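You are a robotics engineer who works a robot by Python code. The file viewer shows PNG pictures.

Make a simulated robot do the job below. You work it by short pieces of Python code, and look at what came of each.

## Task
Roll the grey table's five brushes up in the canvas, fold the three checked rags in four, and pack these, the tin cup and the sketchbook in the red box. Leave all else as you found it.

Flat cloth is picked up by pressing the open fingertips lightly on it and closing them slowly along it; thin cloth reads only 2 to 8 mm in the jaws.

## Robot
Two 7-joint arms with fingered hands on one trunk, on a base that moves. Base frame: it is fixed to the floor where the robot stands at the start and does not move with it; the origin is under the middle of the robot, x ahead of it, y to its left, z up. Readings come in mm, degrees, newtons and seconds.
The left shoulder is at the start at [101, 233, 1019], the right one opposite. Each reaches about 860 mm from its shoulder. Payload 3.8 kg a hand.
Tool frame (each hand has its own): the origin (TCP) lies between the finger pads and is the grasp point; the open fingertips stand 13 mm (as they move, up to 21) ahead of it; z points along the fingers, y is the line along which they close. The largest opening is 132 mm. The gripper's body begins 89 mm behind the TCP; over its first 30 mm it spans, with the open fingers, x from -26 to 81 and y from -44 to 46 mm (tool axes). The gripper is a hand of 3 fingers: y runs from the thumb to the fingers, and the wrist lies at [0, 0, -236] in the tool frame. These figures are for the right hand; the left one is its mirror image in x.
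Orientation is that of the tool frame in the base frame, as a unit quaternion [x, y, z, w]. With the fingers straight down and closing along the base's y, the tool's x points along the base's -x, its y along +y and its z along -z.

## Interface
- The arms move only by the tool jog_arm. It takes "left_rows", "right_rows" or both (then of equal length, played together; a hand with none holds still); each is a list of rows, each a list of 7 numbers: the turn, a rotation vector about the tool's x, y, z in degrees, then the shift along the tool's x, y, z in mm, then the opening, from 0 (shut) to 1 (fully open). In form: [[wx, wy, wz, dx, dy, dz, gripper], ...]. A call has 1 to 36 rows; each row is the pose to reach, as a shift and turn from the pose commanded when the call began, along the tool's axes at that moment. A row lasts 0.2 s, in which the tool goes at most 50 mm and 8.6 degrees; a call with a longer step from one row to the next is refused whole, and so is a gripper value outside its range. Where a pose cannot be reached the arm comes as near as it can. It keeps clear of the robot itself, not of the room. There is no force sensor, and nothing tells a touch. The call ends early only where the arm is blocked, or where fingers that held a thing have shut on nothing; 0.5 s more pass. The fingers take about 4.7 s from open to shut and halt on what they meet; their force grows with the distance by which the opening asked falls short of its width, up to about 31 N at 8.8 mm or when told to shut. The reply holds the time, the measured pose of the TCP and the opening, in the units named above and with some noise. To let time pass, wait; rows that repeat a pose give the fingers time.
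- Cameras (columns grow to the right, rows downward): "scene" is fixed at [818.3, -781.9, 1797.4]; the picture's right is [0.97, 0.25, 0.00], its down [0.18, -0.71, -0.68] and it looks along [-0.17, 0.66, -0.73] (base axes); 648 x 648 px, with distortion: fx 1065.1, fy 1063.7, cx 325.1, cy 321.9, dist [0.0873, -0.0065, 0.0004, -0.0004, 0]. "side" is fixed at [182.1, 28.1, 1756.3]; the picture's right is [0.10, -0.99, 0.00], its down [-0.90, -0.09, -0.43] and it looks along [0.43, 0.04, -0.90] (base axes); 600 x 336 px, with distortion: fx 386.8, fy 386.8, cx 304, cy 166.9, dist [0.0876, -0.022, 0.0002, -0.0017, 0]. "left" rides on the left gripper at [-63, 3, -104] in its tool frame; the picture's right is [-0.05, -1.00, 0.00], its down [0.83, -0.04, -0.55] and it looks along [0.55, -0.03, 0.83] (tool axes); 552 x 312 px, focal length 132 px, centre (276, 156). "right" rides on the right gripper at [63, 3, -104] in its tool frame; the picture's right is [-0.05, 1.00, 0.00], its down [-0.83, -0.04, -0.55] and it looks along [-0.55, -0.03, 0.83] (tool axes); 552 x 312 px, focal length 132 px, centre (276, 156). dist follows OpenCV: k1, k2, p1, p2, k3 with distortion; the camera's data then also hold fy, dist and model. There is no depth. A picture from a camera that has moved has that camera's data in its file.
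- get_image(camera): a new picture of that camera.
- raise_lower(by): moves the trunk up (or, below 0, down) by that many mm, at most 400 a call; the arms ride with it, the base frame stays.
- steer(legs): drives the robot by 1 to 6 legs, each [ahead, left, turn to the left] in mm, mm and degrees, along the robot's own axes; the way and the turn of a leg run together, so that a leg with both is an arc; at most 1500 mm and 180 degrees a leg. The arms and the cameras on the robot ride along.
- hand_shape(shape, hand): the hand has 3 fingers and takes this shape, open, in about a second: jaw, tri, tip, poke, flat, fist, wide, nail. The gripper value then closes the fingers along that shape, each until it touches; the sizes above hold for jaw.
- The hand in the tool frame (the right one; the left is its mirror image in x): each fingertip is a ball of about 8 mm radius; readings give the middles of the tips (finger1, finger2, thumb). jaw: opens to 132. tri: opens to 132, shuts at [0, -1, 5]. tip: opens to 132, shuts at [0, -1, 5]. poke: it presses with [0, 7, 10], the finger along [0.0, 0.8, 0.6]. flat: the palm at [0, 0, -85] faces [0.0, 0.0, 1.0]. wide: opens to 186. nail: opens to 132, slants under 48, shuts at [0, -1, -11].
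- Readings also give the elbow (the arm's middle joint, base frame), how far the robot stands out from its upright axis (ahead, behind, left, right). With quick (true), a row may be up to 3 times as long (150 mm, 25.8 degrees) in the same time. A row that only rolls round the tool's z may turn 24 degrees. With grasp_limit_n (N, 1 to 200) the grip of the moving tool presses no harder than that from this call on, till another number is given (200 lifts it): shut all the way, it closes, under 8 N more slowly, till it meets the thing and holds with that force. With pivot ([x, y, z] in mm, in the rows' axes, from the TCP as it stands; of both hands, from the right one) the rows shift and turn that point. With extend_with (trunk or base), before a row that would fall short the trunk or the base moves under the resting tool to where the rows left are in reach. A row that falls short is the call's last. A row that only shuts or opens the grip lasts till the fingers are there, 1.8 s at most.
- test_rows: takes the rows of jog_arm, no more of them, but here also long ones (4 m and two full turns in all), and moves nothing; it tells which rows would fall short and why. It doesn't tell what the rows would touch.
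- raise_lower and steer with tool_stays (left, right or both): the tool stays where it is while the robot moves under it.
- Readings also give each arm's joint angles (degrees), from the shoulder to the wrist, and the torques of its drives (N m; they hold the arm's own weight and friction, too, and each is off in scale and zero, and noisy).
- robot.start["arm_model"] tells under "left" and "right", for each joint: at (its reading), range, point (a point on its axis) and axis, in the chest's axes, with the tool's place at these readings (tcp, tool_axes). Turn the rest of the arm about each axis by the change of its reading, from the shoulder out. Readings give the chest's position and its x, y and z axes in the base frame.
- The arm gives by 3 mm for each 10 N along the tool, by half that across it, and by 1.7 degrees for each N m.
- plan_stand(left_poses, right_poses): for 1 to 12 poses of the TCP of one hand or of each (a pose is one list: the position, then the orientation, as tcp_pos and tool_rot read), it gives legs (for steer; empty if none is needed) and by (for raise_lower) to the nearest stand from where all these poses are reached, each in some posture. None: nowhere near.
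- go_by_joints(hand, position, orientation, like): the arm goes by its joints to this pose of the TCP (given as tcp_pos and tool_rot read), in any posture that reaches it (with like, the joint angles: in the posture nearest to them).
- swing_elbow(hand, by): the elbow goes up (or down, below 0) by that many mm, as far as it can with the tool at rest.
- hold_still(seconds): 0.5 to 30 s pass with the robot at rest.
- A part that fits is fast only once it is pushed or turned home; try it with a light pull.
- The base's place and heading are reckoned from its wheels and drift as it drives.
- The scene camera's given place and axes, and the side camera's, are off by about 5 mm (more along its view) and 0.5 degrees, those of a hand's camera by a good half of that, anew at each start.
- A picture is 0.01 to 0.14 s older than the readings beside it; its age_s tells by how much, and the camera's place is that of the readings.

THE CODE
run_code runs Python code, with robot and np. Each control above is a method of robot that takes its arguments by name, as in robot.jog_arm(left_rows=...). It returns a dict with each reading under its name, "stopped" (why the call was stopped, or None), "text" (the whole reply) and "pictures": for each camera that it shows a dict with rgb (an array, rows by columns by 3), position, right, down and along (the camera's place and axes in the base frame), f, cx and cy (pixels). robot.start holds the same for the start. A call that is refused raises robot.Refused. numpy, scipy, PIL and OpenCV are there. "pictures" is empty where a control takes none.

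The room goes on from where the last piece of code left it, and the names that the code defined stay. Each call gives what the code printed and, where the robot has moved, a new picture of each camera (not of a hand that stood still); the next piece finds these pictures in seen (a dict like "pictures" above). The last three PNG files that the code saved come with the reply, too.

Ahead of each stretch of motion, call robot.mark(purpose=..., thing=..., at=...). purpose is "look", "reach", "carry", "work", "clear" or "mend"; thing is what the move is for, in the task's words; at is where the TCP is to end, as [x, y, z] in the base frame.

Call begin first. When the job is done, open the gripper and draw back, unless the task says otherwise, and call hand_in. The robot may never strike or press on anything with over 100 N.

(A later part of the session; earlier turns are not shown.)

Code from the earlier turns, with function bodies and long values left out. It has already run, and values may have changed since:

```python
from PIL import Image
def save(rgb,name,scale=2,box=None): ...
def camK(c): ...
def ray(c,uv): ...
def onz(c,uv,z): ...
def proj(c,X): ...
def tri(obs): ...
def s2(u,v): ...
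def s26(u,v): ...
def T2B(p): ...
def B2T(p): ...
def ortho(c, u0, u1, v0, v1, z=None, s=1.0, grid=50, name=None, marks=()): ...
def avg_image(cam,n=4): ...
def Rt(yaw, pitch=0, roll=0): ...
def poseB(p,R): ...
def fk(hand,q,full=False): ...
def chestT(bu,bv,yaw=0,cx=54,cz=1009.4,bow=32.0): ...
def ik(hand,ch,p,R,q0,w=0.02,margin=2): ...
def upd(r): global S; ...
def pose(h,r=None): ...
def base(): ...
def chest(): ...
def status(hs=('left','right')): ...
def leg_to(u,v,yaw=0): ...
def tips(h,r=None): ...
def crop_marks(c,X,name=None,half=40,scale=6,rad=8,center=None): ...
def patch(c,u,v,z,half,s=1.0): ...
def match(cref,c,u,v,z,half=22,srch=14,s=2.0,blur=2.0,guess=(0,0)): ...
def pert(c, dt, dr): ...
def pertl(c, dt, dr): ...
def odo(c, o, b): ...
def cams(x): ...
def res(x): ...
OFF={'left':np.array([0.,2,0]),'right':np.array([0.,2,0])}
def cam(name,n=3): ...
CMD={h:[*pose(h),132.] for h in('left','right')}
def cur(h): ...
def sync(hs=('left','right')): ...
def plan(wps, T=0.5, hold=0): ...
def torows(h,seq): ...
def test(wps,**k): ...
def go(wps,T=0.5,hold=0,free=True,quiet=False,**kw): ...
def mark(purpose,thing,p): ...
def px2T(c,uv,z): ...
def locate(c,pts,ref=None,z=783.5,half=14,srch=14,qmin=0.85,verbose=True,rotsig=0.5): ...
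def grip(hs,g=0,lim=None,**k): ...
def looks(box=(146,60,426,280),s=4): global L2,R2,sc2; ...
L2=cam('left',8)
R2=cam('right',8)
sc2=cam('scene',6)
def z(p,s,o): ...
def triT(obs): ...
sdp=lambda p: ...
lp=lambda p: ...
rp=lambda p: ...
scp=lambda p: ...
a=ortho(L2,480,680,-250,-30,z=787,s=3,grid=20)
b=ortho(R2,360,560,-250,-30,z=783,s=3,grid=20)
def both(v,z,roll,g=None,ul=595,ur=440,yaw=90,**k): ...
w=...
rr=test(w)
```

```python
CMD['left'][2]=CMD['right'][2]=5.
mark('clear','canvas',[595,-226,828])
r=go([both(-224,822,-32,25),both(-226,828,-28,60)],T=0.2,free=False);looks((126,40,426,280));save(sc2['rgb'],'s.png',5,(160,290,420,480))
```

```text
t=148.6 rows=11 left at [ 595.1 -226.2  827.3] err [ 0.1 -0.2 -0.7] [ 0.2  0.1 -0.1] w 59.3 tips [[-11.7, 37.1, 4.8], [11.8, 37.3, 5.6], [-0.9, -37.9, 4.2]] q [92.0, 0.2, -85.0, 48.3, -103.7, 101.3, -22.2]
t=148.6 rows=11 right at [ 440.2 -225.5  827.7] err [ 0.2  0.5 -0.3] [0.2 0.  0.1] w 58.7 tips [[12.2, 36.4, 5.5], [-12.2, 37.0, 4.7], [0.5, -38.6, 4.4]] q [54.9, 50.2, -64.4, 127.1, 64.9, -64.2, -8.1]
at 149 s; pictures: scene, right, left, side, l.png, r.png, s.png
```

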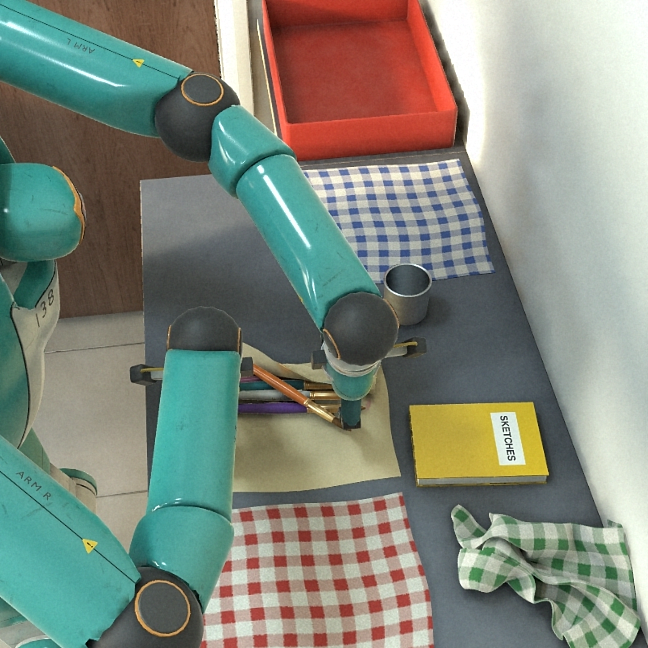

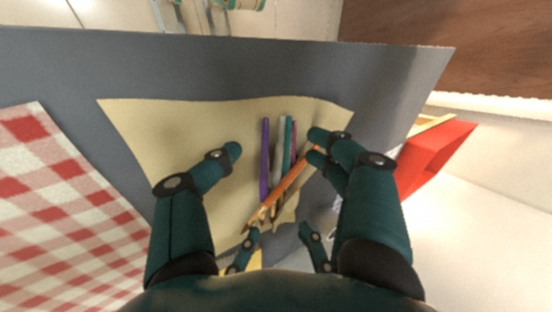

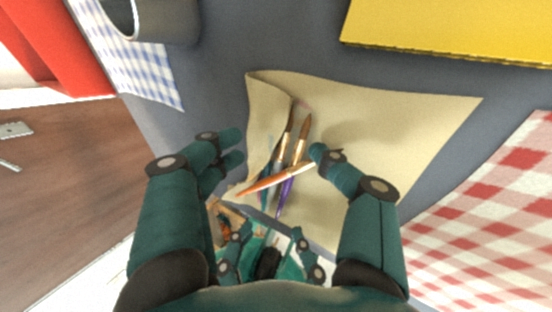

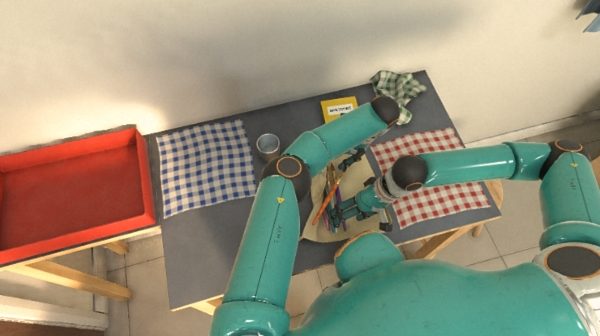

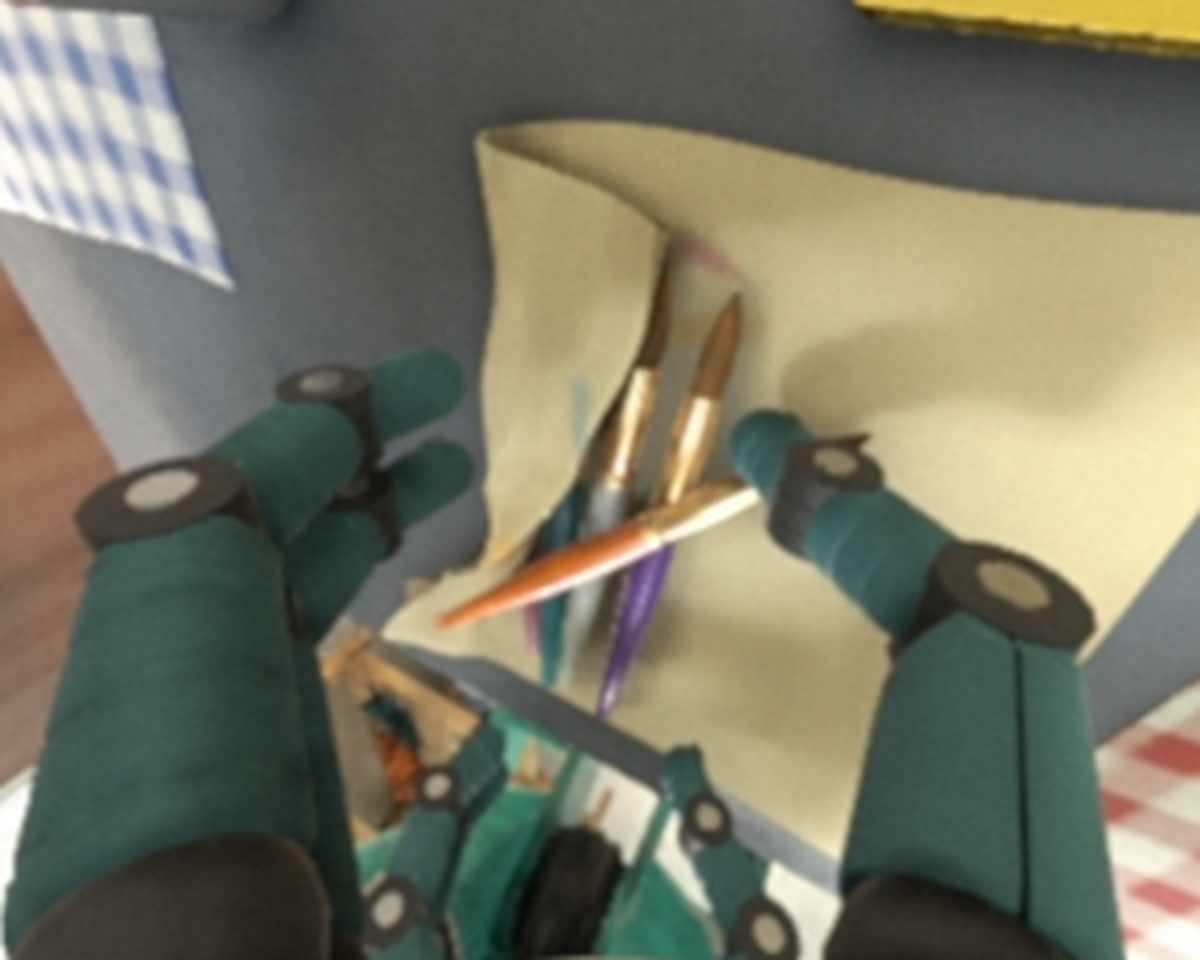

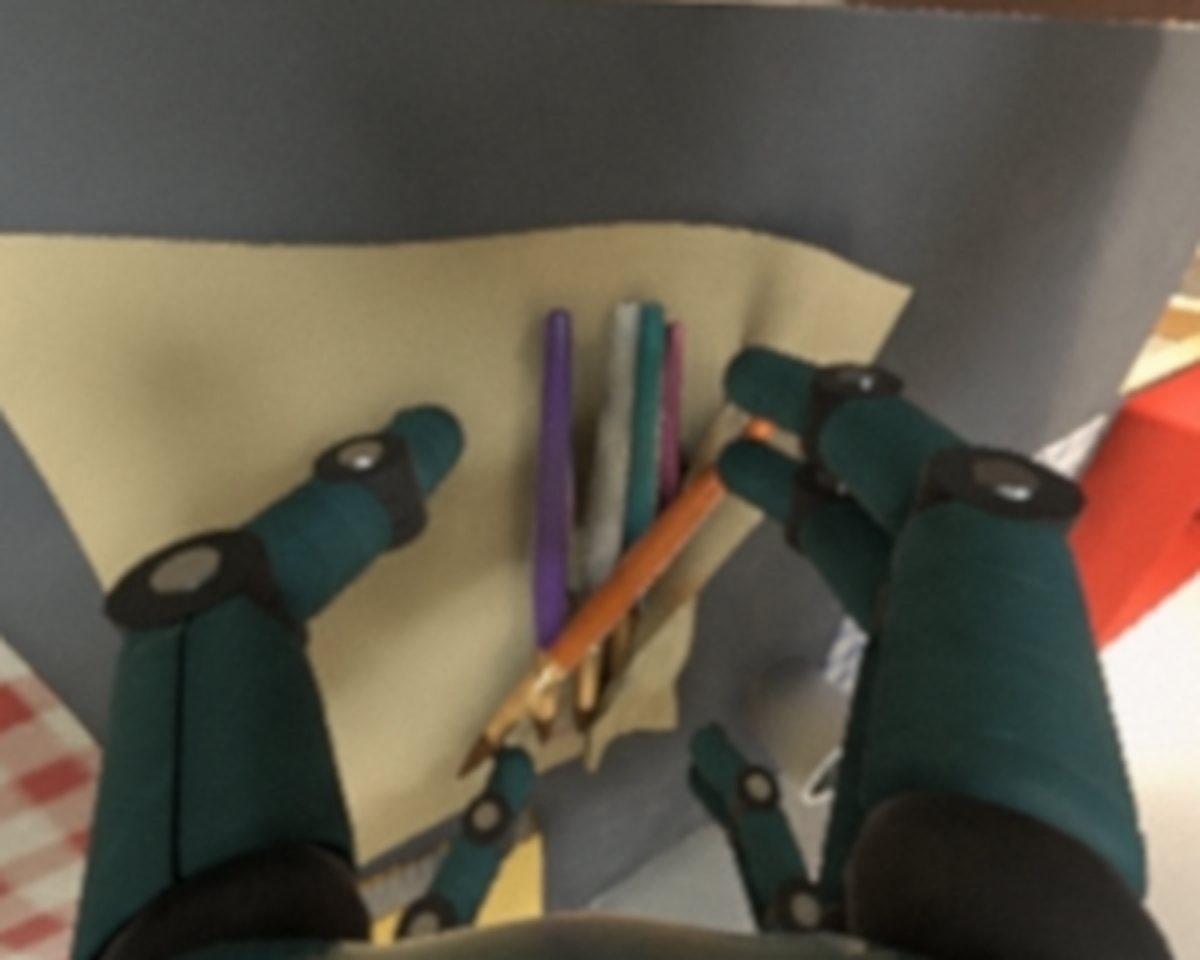

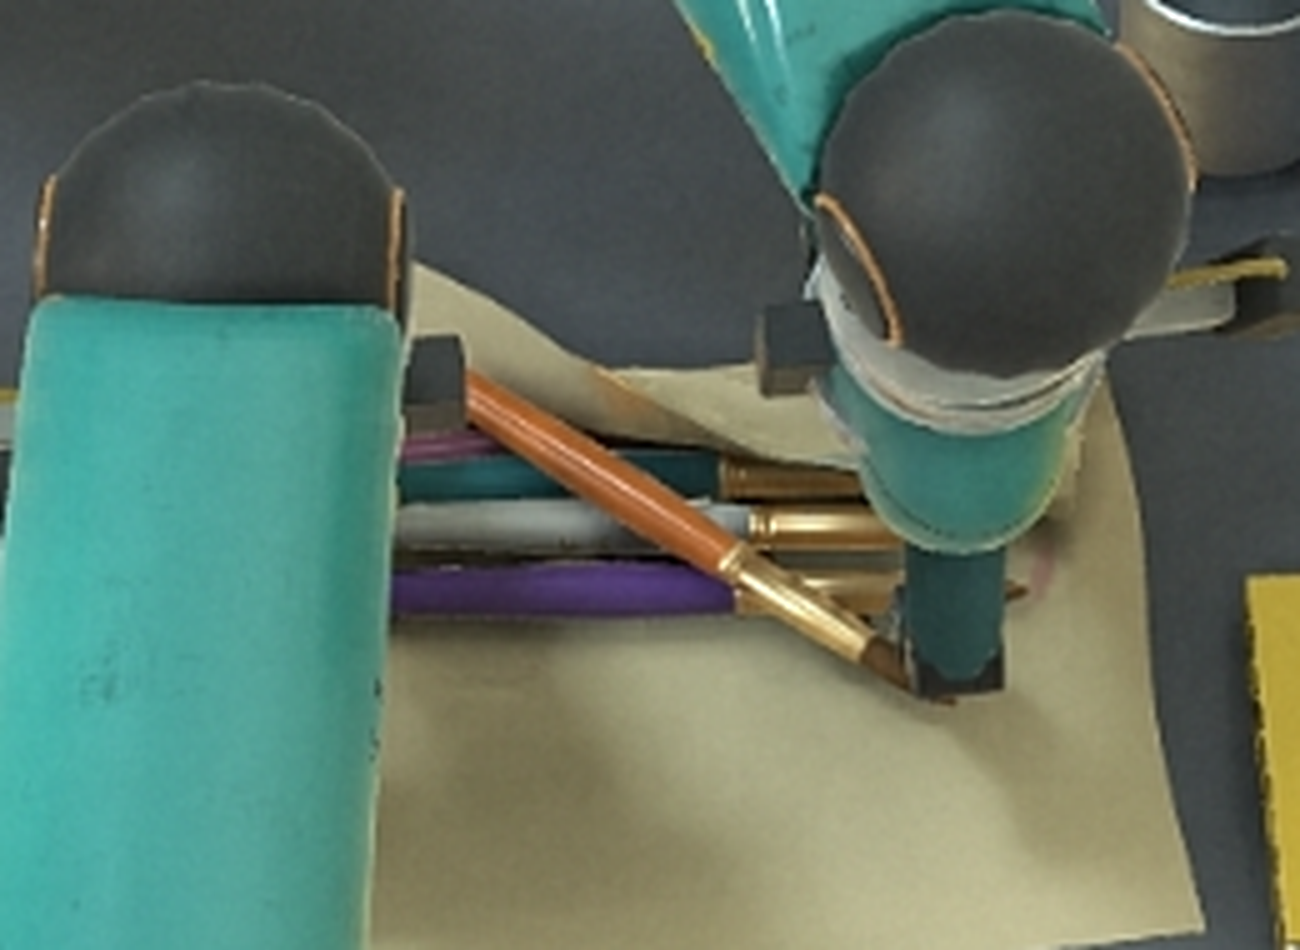

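```python
L2=cam('left',8);R2=cam('right',8);sc2=cam('scene',6);sd2=cam('side',8)
save(sd2['rgb'],'s.png',10,(280,140,410,260))
save(L2['rgb'],'l.png',7,(200,55,360,235));save(R2['rgb'],'r.png',7,(220,80,370,250))
```

```text
at 149 s; pictures: s.png, l.png, r.png
```

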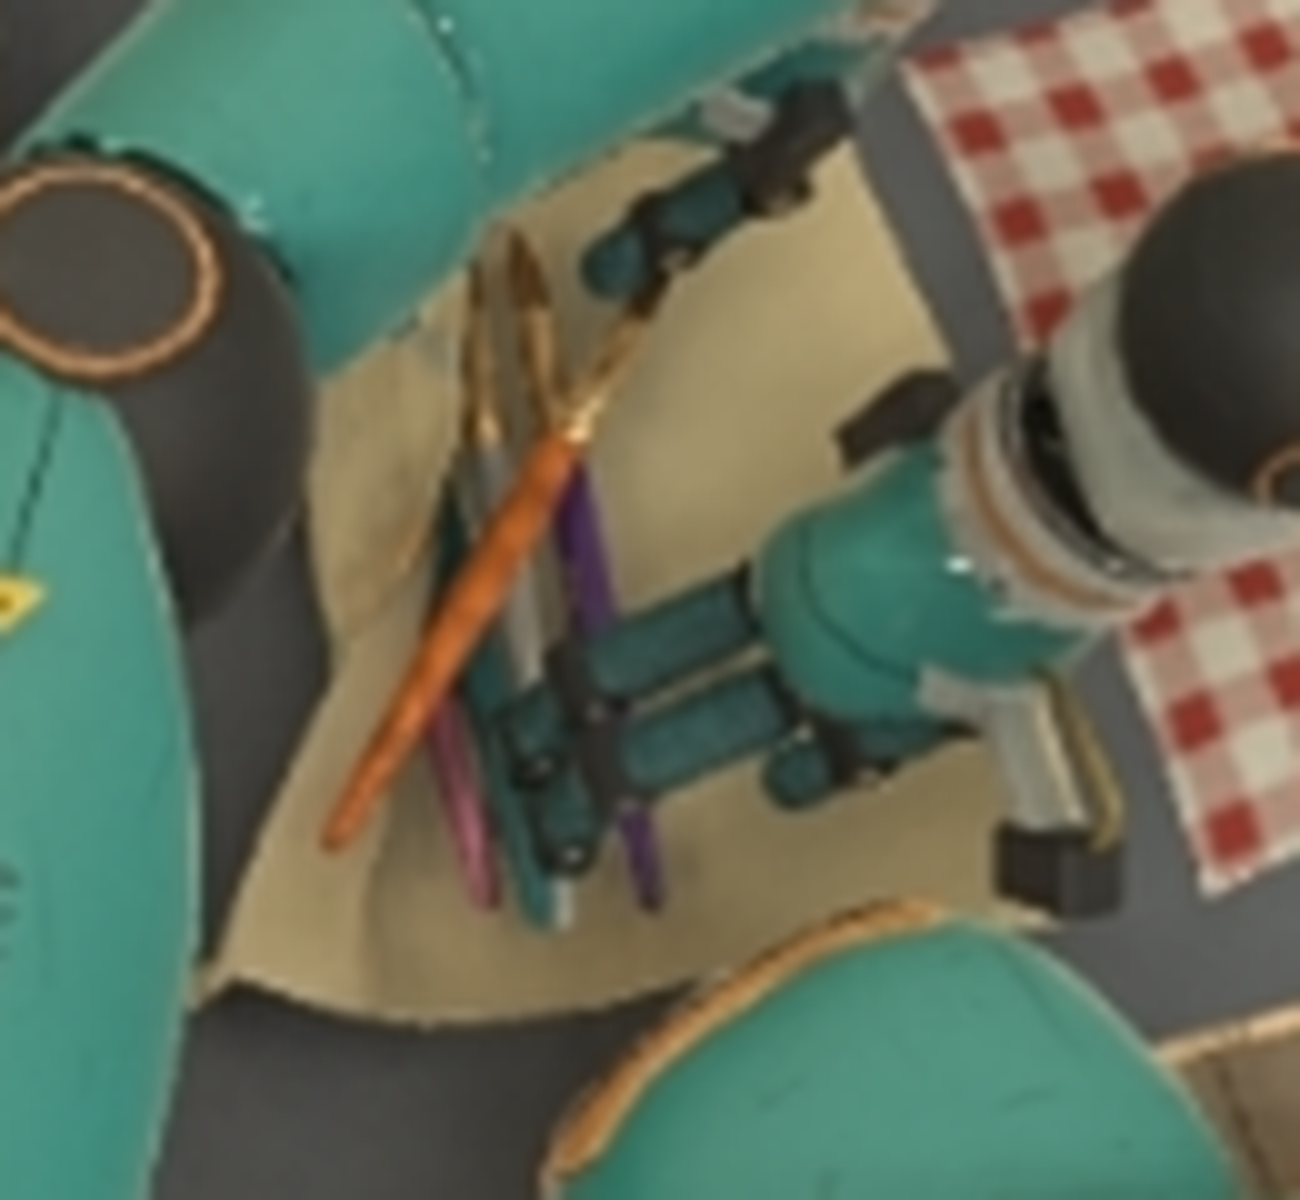

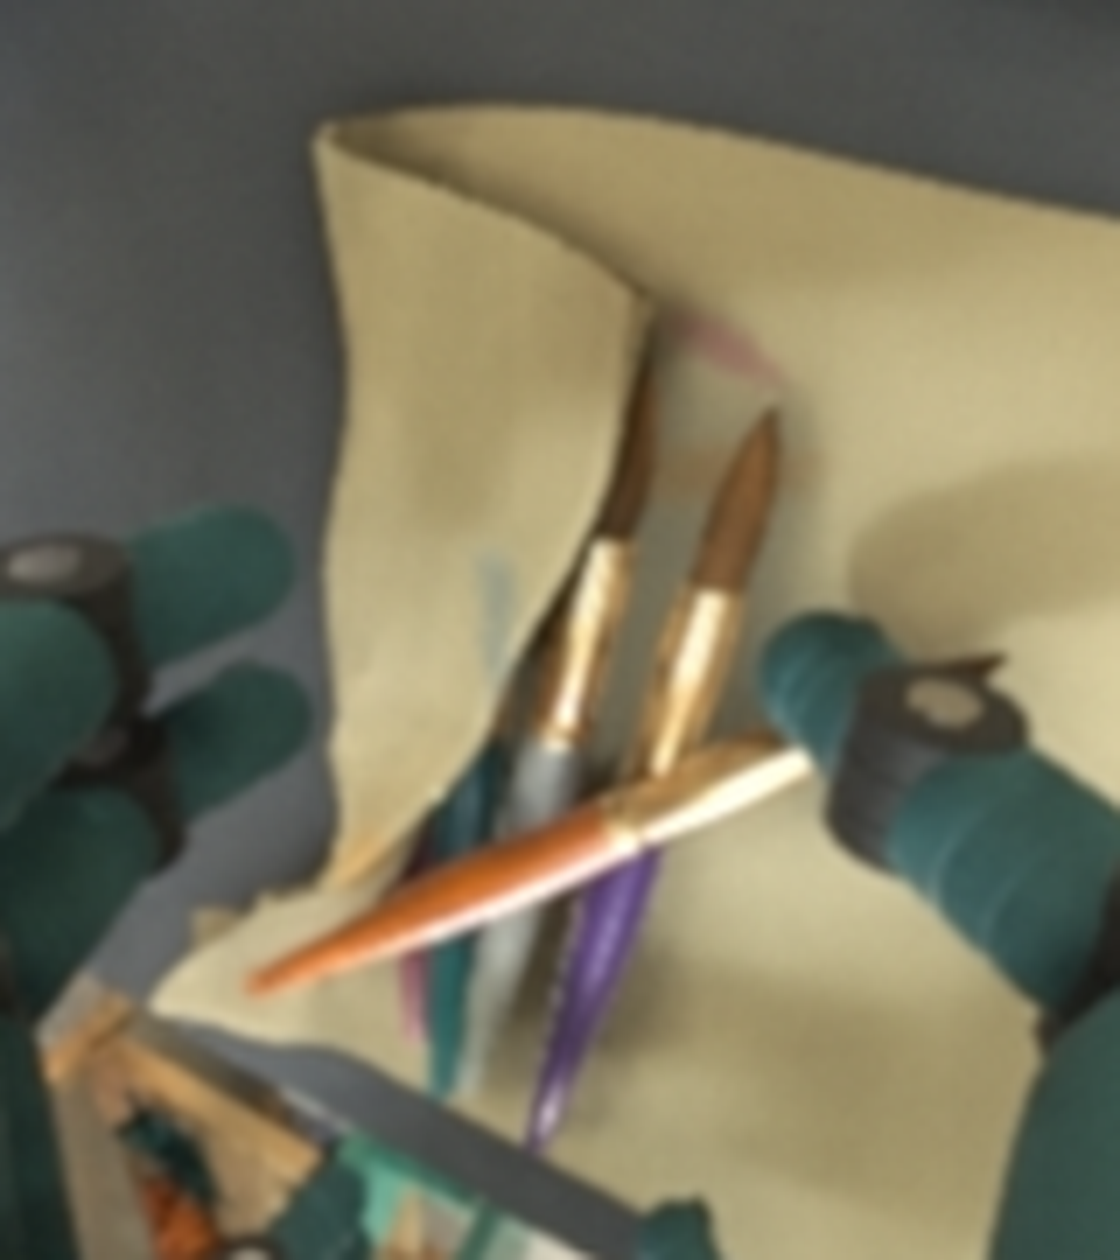

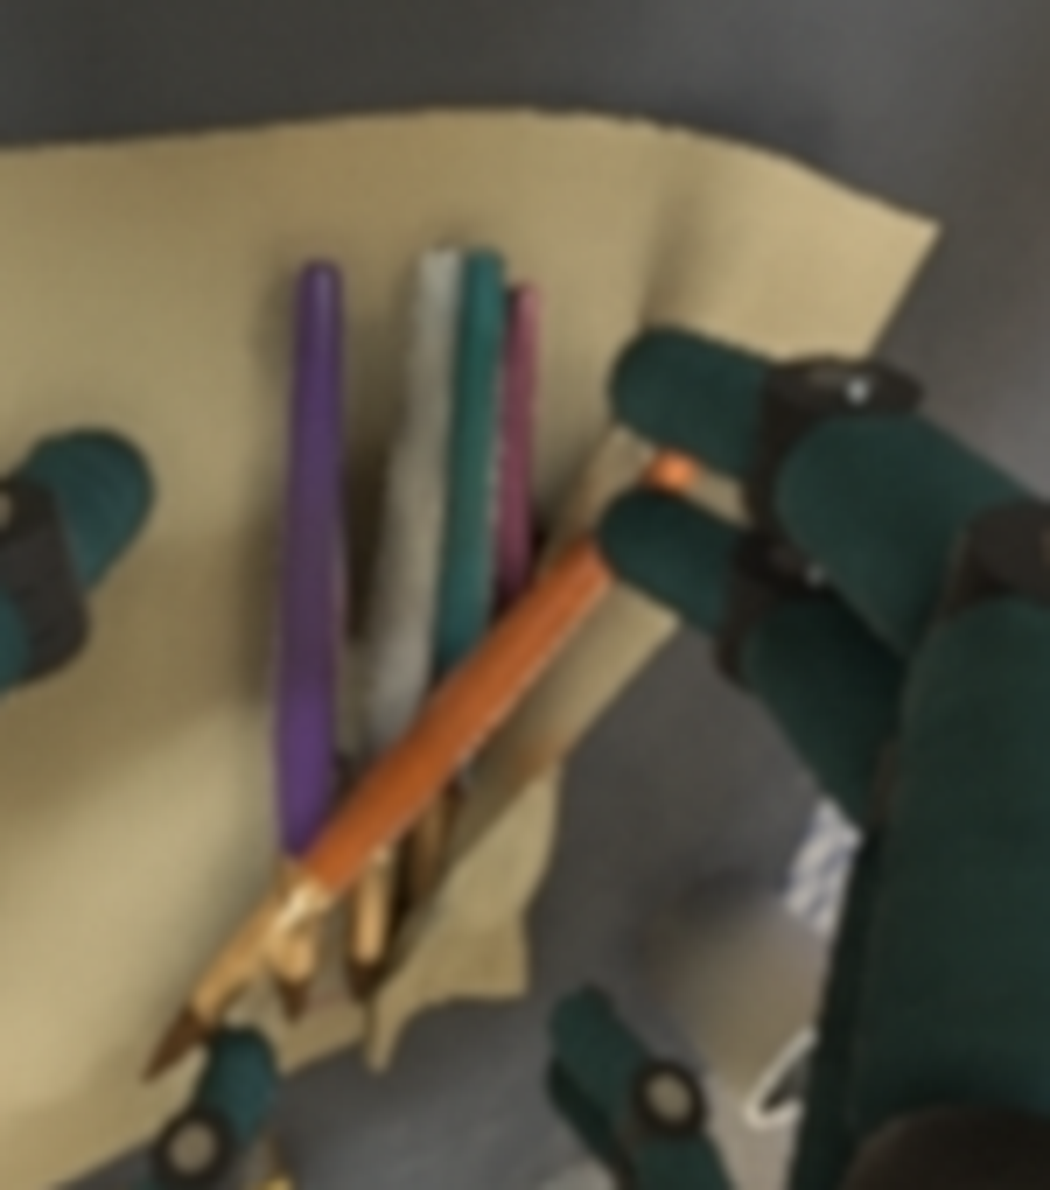

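```python
sdp=lambda p:(sd2,z(p,10,(280,140)));lp=lambda p:(L2,z(p,7,(200,55)));rp=lambda p:(R2,z(p,7,(220,80)));scp=lambda p:(sc2,z(p,5,(160,290)))
print('orange end',triT([sdp((332,842)),lp((255,985)),rp((673,468))]))
print('orange tip',triT([lp((1003,657)),rp((147,1080)),scp((955,700))]))
print('orange ferrule',triT([sdp((573,432)),lp((615,825)),rp((305,885)),scp((730,555))]))
print('near corner',triT([lp((152,1005)),rp((940,228))]),triT([sdp((185,1010)),rp((940,228))]))
print('far corner',triT([lp((645,295)),rp((378,1070))]))
print('far pocket',triT([lp((320,135)),rp((525,995))]))
print('edge twist',triT([sdp((335,650)),rp((560,762)),scp((590,368))]),triT([sdp((335,650)),lp((330,885))]))
for n,a,b in [('purple',(652,908),(320,265)),('white',(562,925),(440,255)),('teal',(538,928),(485,255)),('pink',(487,908),(525,290))]: print(n,triT([sdp(a),rp(b)]))
print('purple tip',triT([sdp((517,230)),lp((772,408))]),'white tip',triT([rp((365,995)),lp((655,330))]))
print('purple fer',triT([sdp((568,460)),scp((738,595))]),'white fer',triT([sdp((490,445)),scp((750,523))]),'teal fer',triT([sdp((452,478)),scp((720,478))]))
print(B2T(tips('left'))-OFF['left'],B2T(tips('right'))-OFF['right'])
```

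```text
orange end (array([ 463. , -146.4,  807.2]), [8.2, 4.7, 10.1])
orange tip (array([ 595.5, -280.7,  795.4]), [1.3, 1.1, 1.9])
orange ferrule (array([ 548.4, -235.2,  801.6]), [1.3, 3.3, 4.1, 2.3])
near corner (array([ 430.7, -102.7,  814. ]), [0.0, 0.0]) (array([429.1, -94.3, 808. ]), [4.2, 4.2])
far corner (array([ 635.5, -227.1,  800.3]), [0.6, 0.6])
far pocket (array([ 649.8, -175.1,  797.1]), [1.8, 1.8])
edge twist (array([ 520. , -170.1,  804.9]), [18.2, 17.5, 1.4]) (array([ 504.1, -161.2,  803.2]), [4.9, 4.9])
purple (array([ 422. , -217.1,  789.2]), [0.2, 0.2])
white (array([ 425.1, -194. ,  786.4]), [0.2, 0.2])
teal (array([ 425.3, -187.3,  790. ]), [0.3, 0.3])
pink (array([ 434.5, -176.8,  786.9]), [0.2, 0.2])
purple tip (array([ 619.5, -242.8,  784.2]), [1.4, 1.4]) white tip (array([ 628.1, -222.5,  783.8]), [0.3, 0.3])
purple fer (array([ 547.9, -235. ,  788.2]), [1.1, 1.1]) white fer (array([ 554.8, -215.6,  792.1]), [0.5, 0.5]) teal fer (array([ 548.5, -202.4,  793.9]), [0.2, 0.2])
[[ 606.9 -191.2  840.6]
 [ 583.4 -190.6  840. ]
 [ 595.9 -257.6  805.7]] [[ 428.  -190.8  840.1]
 [ 452.4 -190.6  841. ]
 [ 439.8 -257.4  805.6]]
at 149 s; pictures: none, as the robot has not moved
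```

```python
mark('mend','orange brush',[525,-213.5,832])
w=[{'left':([598,-222,850],Rt(90,0,-22),None),'right':([442,-226,842],Rt(88,0,-22),52),'v':70},
   {'left':([625,-130,860],Rt(90),50),'right':([480,-220,842],Rt(68,0,-8),38)},{'right':([525,-213.5,840],Rt(46),28)},{'right':([525,-213.5,832],None,28),'v':50}]
rr=test(w)
if 'every row' in rr['text']:
    r=go(w,T=0.4);looks((126,0,426,260))
    a=ortho(R2,420,640,-300,-100,z=804,s=4,grid=20,name='o1.png',marks=[[525,-213.5]])
```

```text
11 rows: every row is in reach
left fingertips at the last pose, as now bent (base frame): [[627.0, 158.0, 858.0], [605.0, 148.0, 858.0], [645.0, 82.0, 859.0]]
right fingertips at the last pose, as now bent (base frame): [[569.0, 40.0, 826.0], [592.0, 31.0, 827.0], [552.0, -35.0, 828.0]]
t=151.1 rows=10 left at [ 625.2 -129.9  859.7] err [ 0.2  0.1 -0.3] [ 0.1 -0.1 -0.1] w 50.0 tips [[-11.7, 33.4, 5.1], [12.1, 32.8, 5.1], [-0.6, -33.4, 3.6]] q [82.6, 37.1, -72.2, 85.3, -99.4, 85.0, -24.8]
t=151.1 rows=10 right at [ 524.8 -213.1  831.8] err [-0.2  0.4 -0.2] [-0.1  0.1  0.4] w 27.7 tips [[11.8, 21.3, 4.6], [-11.2, 22.1, 5.4], [0.4, -22.4, 3.8]] q [71.6, 29.3, -66.2, 101.3, 67.9, -93.9, 35.0]
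at 151 s; pictures: scene, right, left, side, l.png, r.png, o1.png
```

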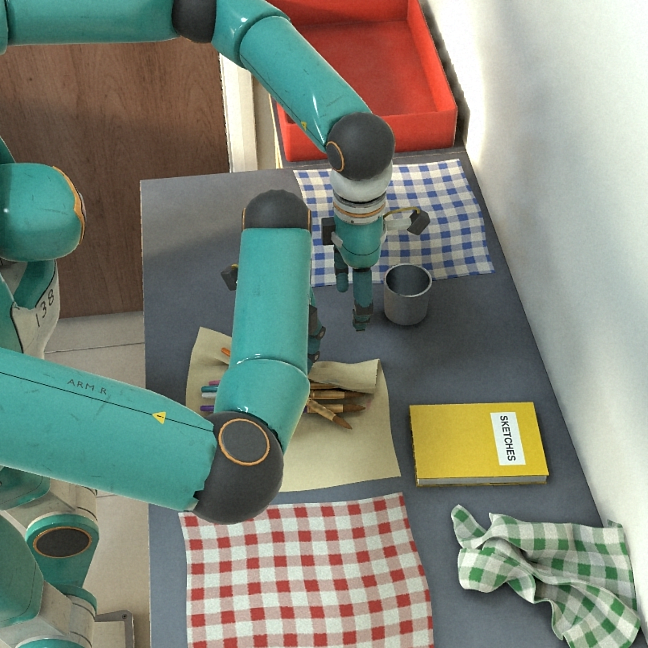

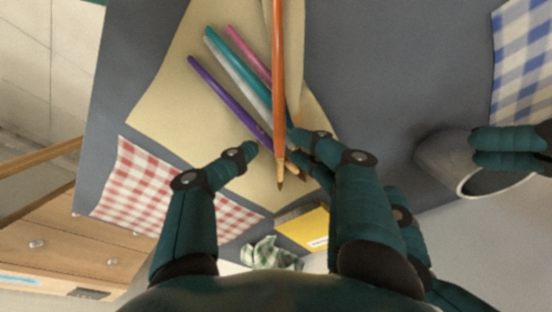

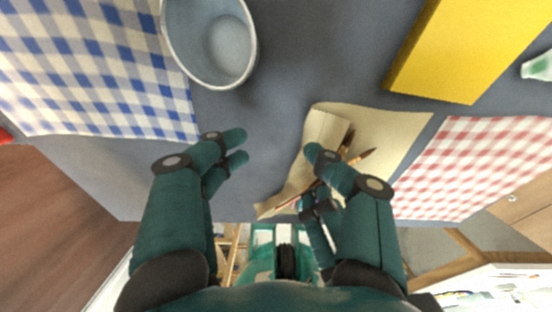

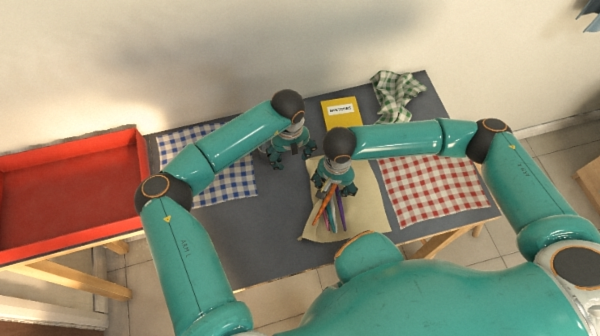

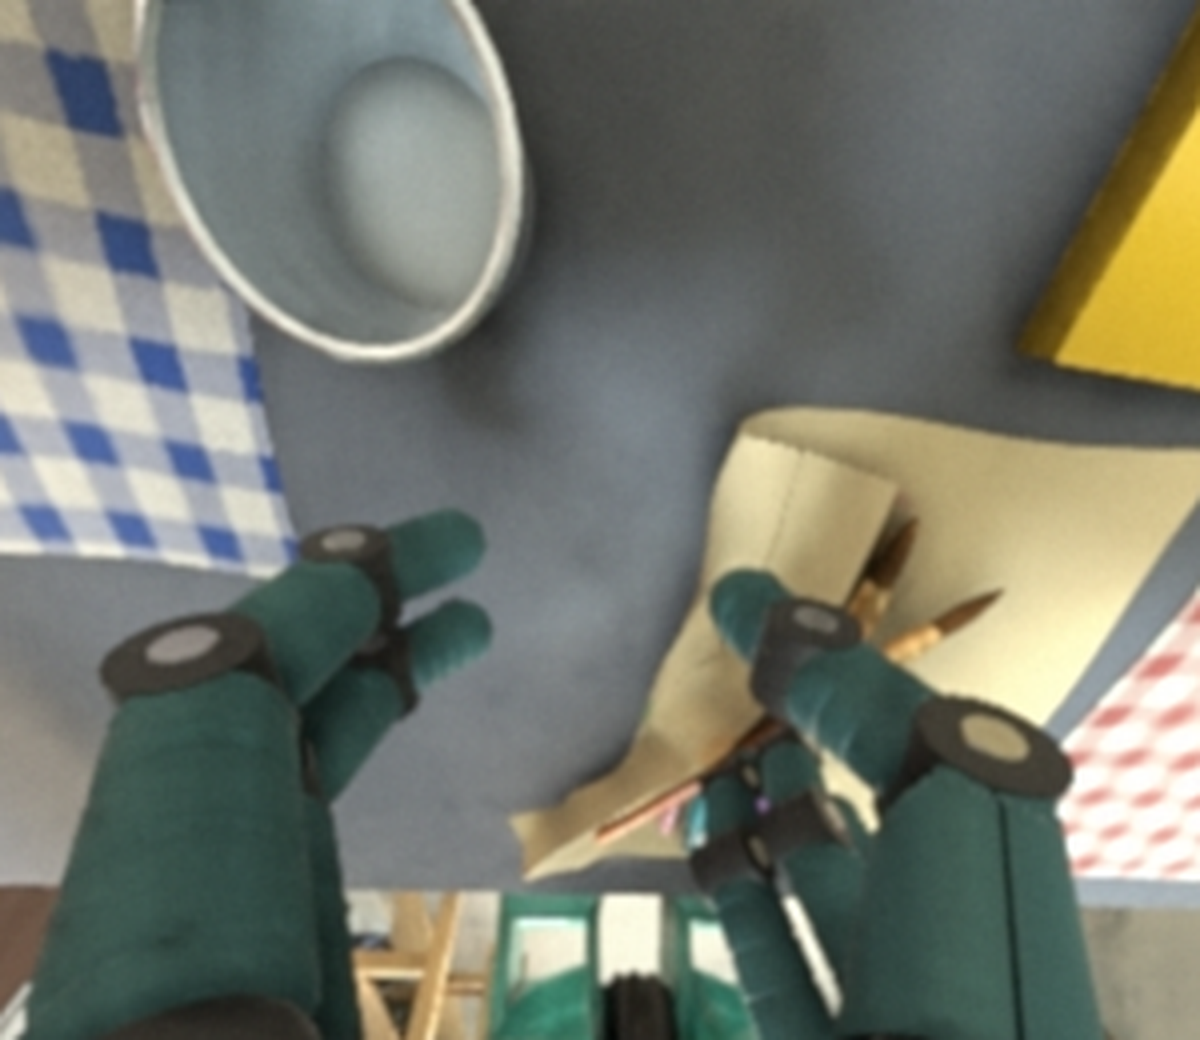

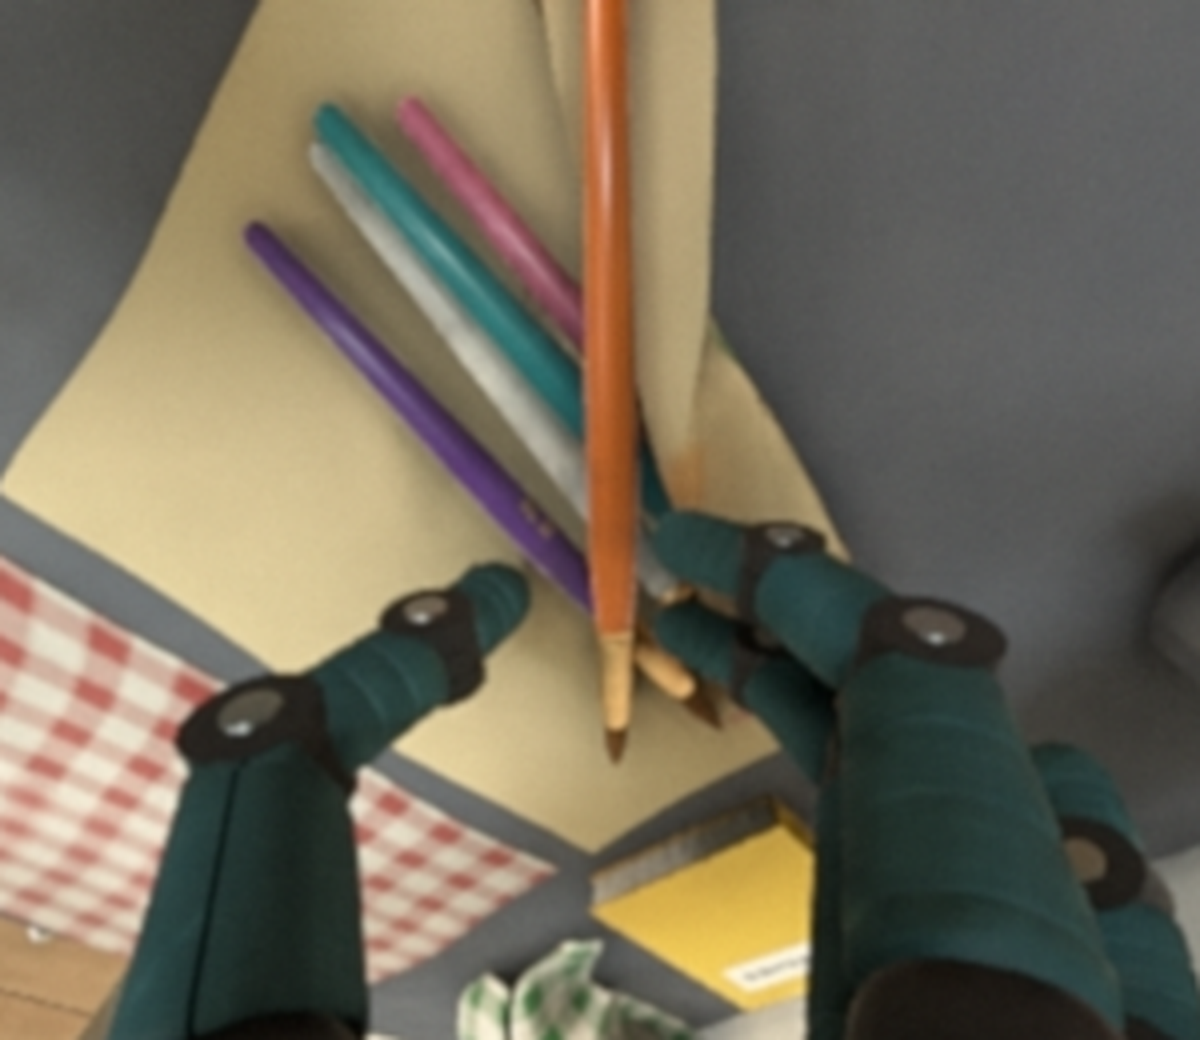

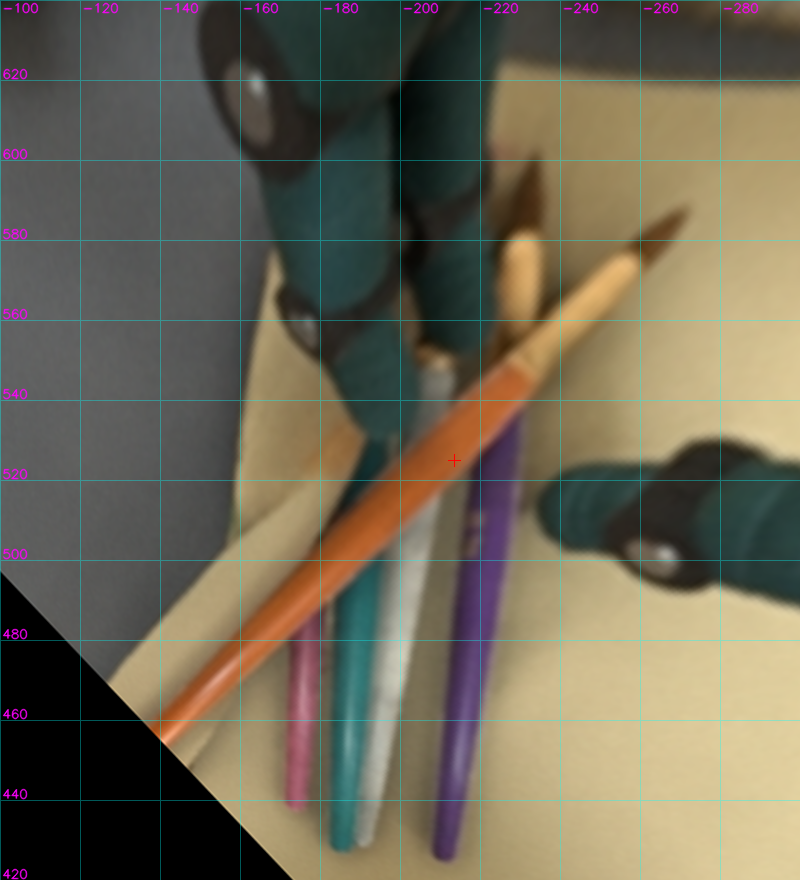

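```python
mark('mend','orange brush',[523,-219,813])
w=[{'right':([526.5,-212,813],None,26),'v':45},{'right':(None,None,14),'t':.5},{'right':([523,-219,813],Rt(83),14),'t':1.6},{'right':([523,-219,815],None,22),'t':.4},{'right':([515,-205,845],Rt(85),30),'v':70}]
r=go(w,T=0.3);looks((126,0,426,260))
a=ortho(R2,420,640,-300,-100,z=795,s=4,grid=20,name='o1.png')
```

```text
t=155.4 rows=19 right at [ 514.6 -204.4  845.7] err [-0.4  0.6  0.7] [-0.1 -0.2 -0.2] w 28.1 tips [[11.5, 23.7, 5.2], [-12.4, 22.9, 5.2], [0.3, -24.7, 5.4]] q [76.4, 30.1, -70.2, 103.5, 71.7, -91.2, 1.1]
at 155 s; pictures: scene, right, side, l.png, r.png, o1.png
```

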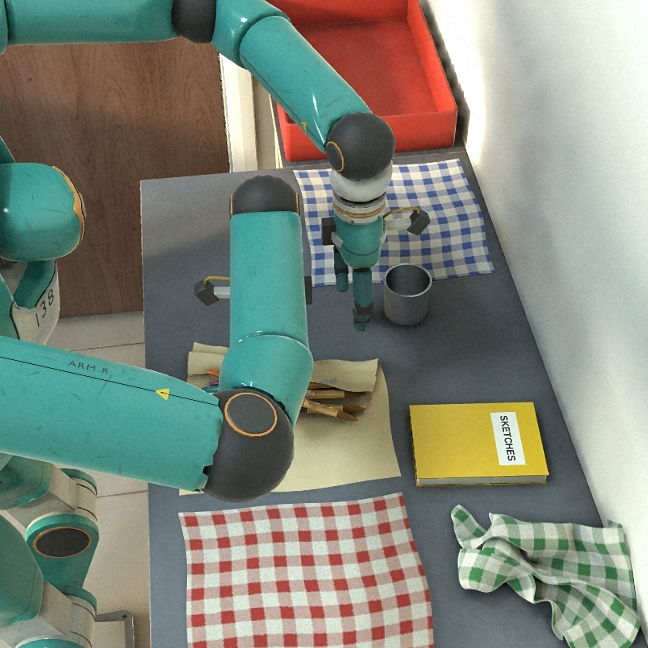

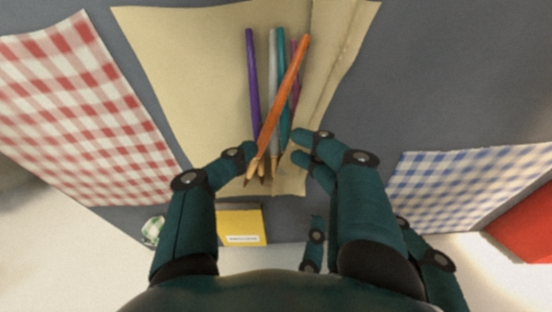

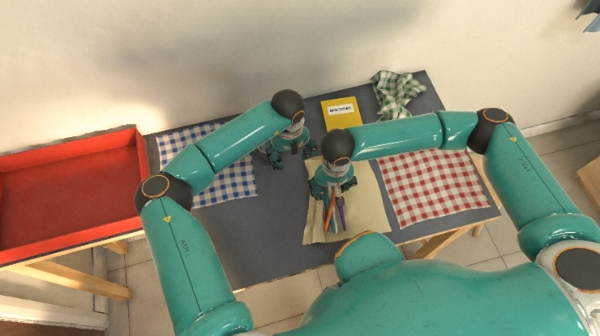

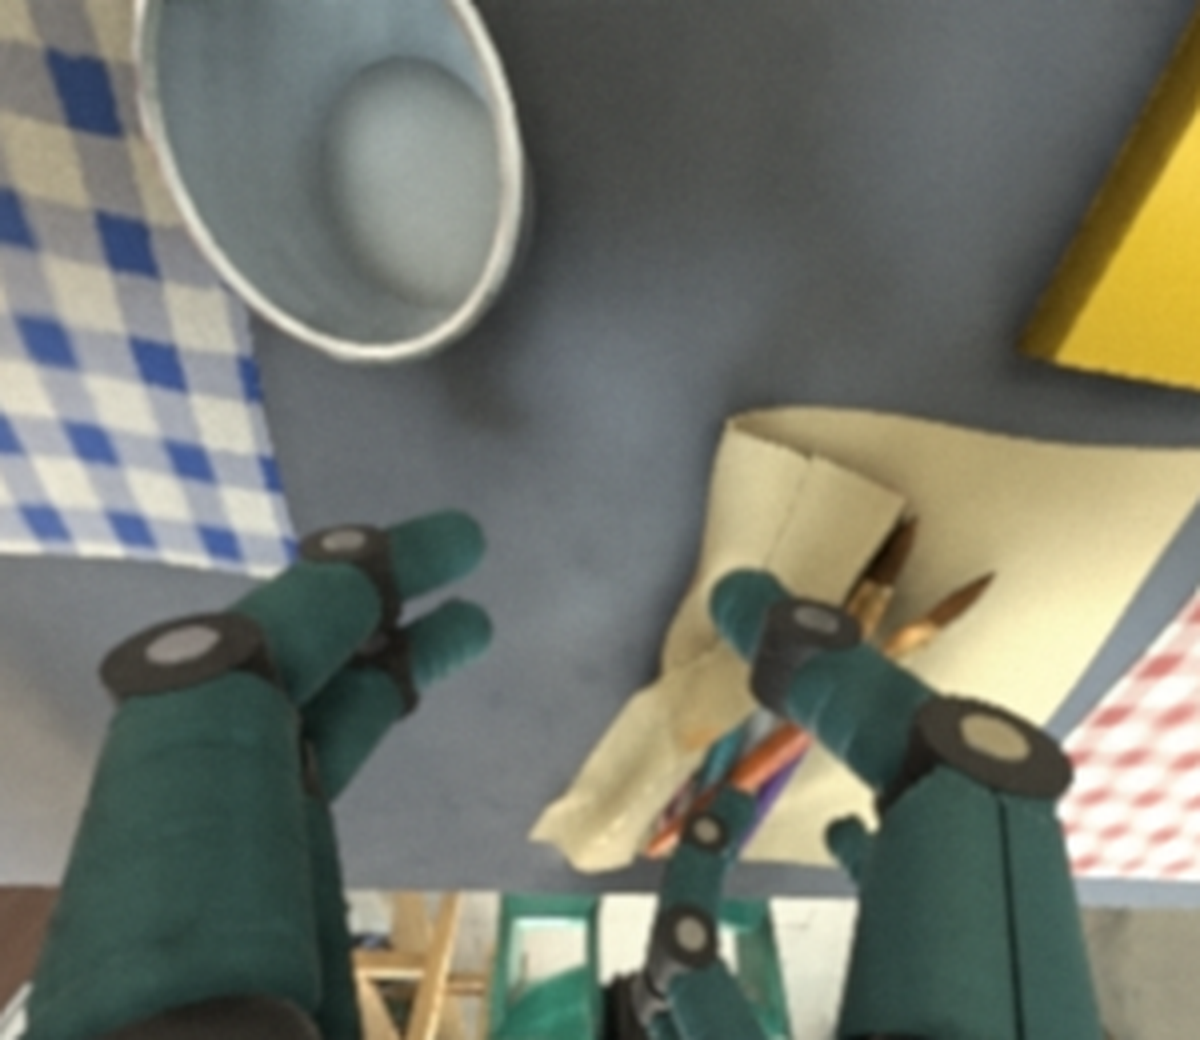

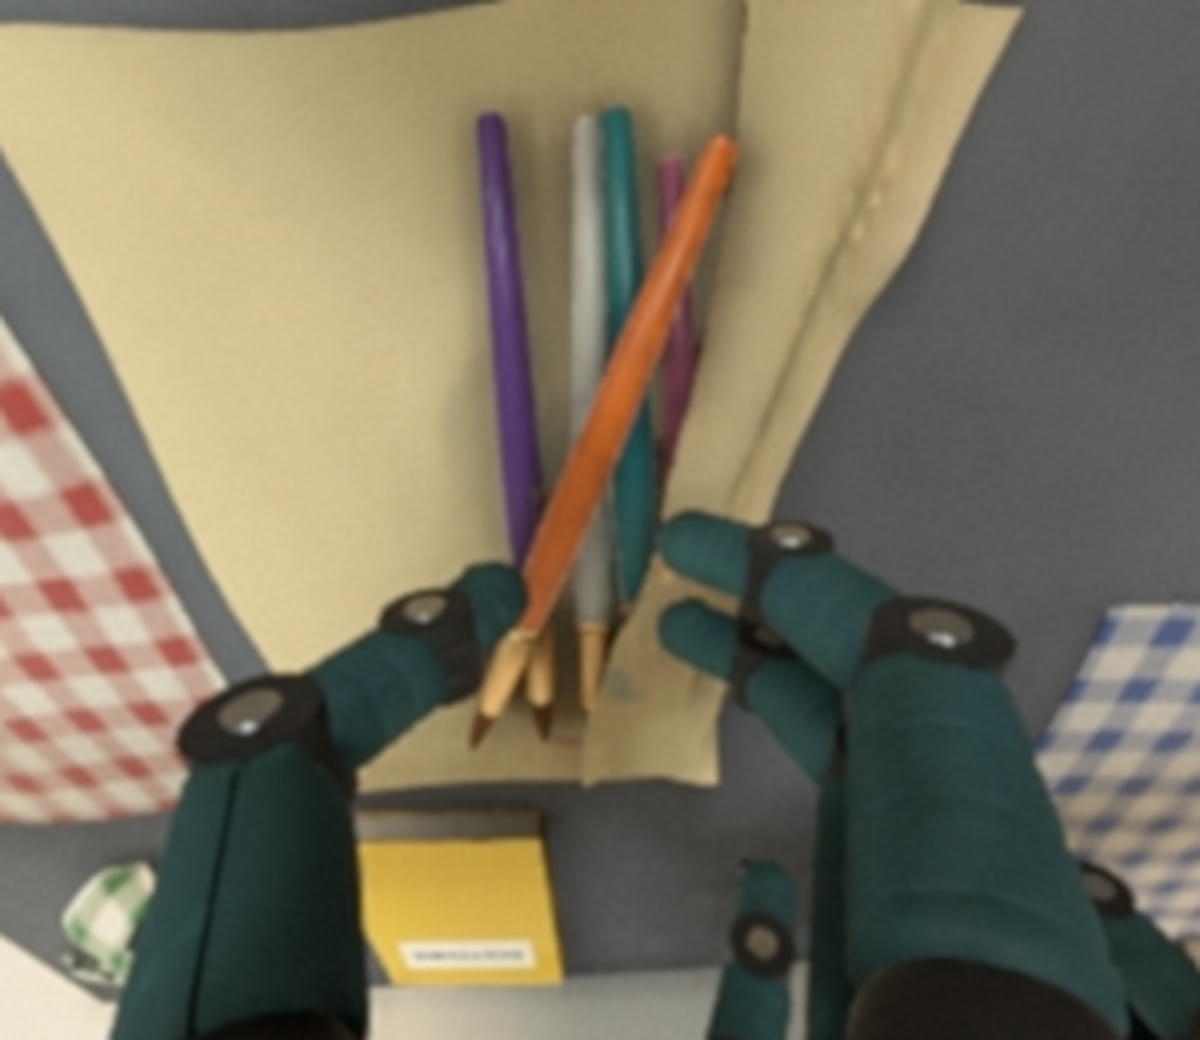

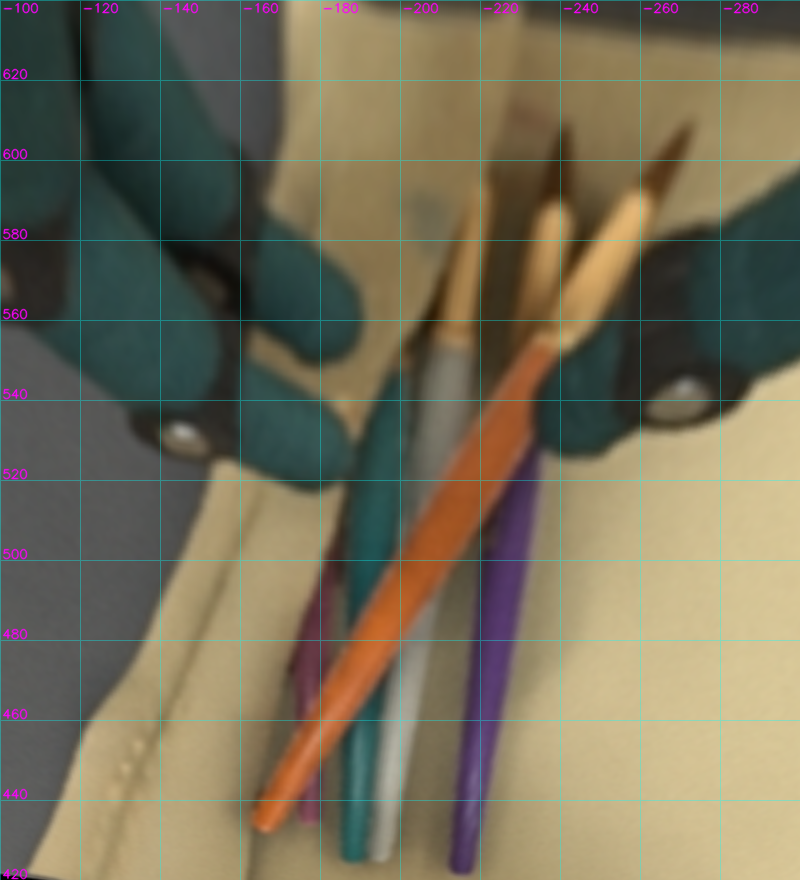

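```python
status()
```

```text
t 155.4 base [ 139.4 -190.8   -0.4] chest [ 125.7 -192.2 1176.8] bow 9.4 [-473.0, 9.0]
left [ 629.  -126.4  862.6] y [0.0, 1.0, 0.0] z [0.0, 0.0, -1.0] w 50.0 q [82.6, 37.1, -72.3, 85.3, -99.4, 84.9, -24.8] tips [[-11.7, 33.4, 5.1], [12.1, 32.8, 5.1], [-0.6, -33.4, 3.6]]
right [ 515.6 -202.4  845.7] y [0.09, 1.0, -0.0] z [0.0, -0.0, -1.0] w 28.1 q [76.4, 30.1, -70.2, 103.5, 71.7, -91.2, 1.1] tips [[11.5, 23.7, 5.2], [-12.4, 22.9, 5.2], [0.3, -24.7, 5.4]]
at 155 s; pictures: none, as the robot has not moved
```

```python
L2=cam('left');R2=cam('right');sc2=cam('scene');sd2=cam('side')
a=ortho(L2,370,700,-370,-70,z=795,s=3,grid=50,name='ol.png')
b=ortho(R2,370,700,-370,-70,z=795,s=3,grid=50,name='or.png')
save(sc2['rgb'],'sc.png',1.6)
```

```text
at 155 s; pictures: ol.png, or.png, sc.png
```

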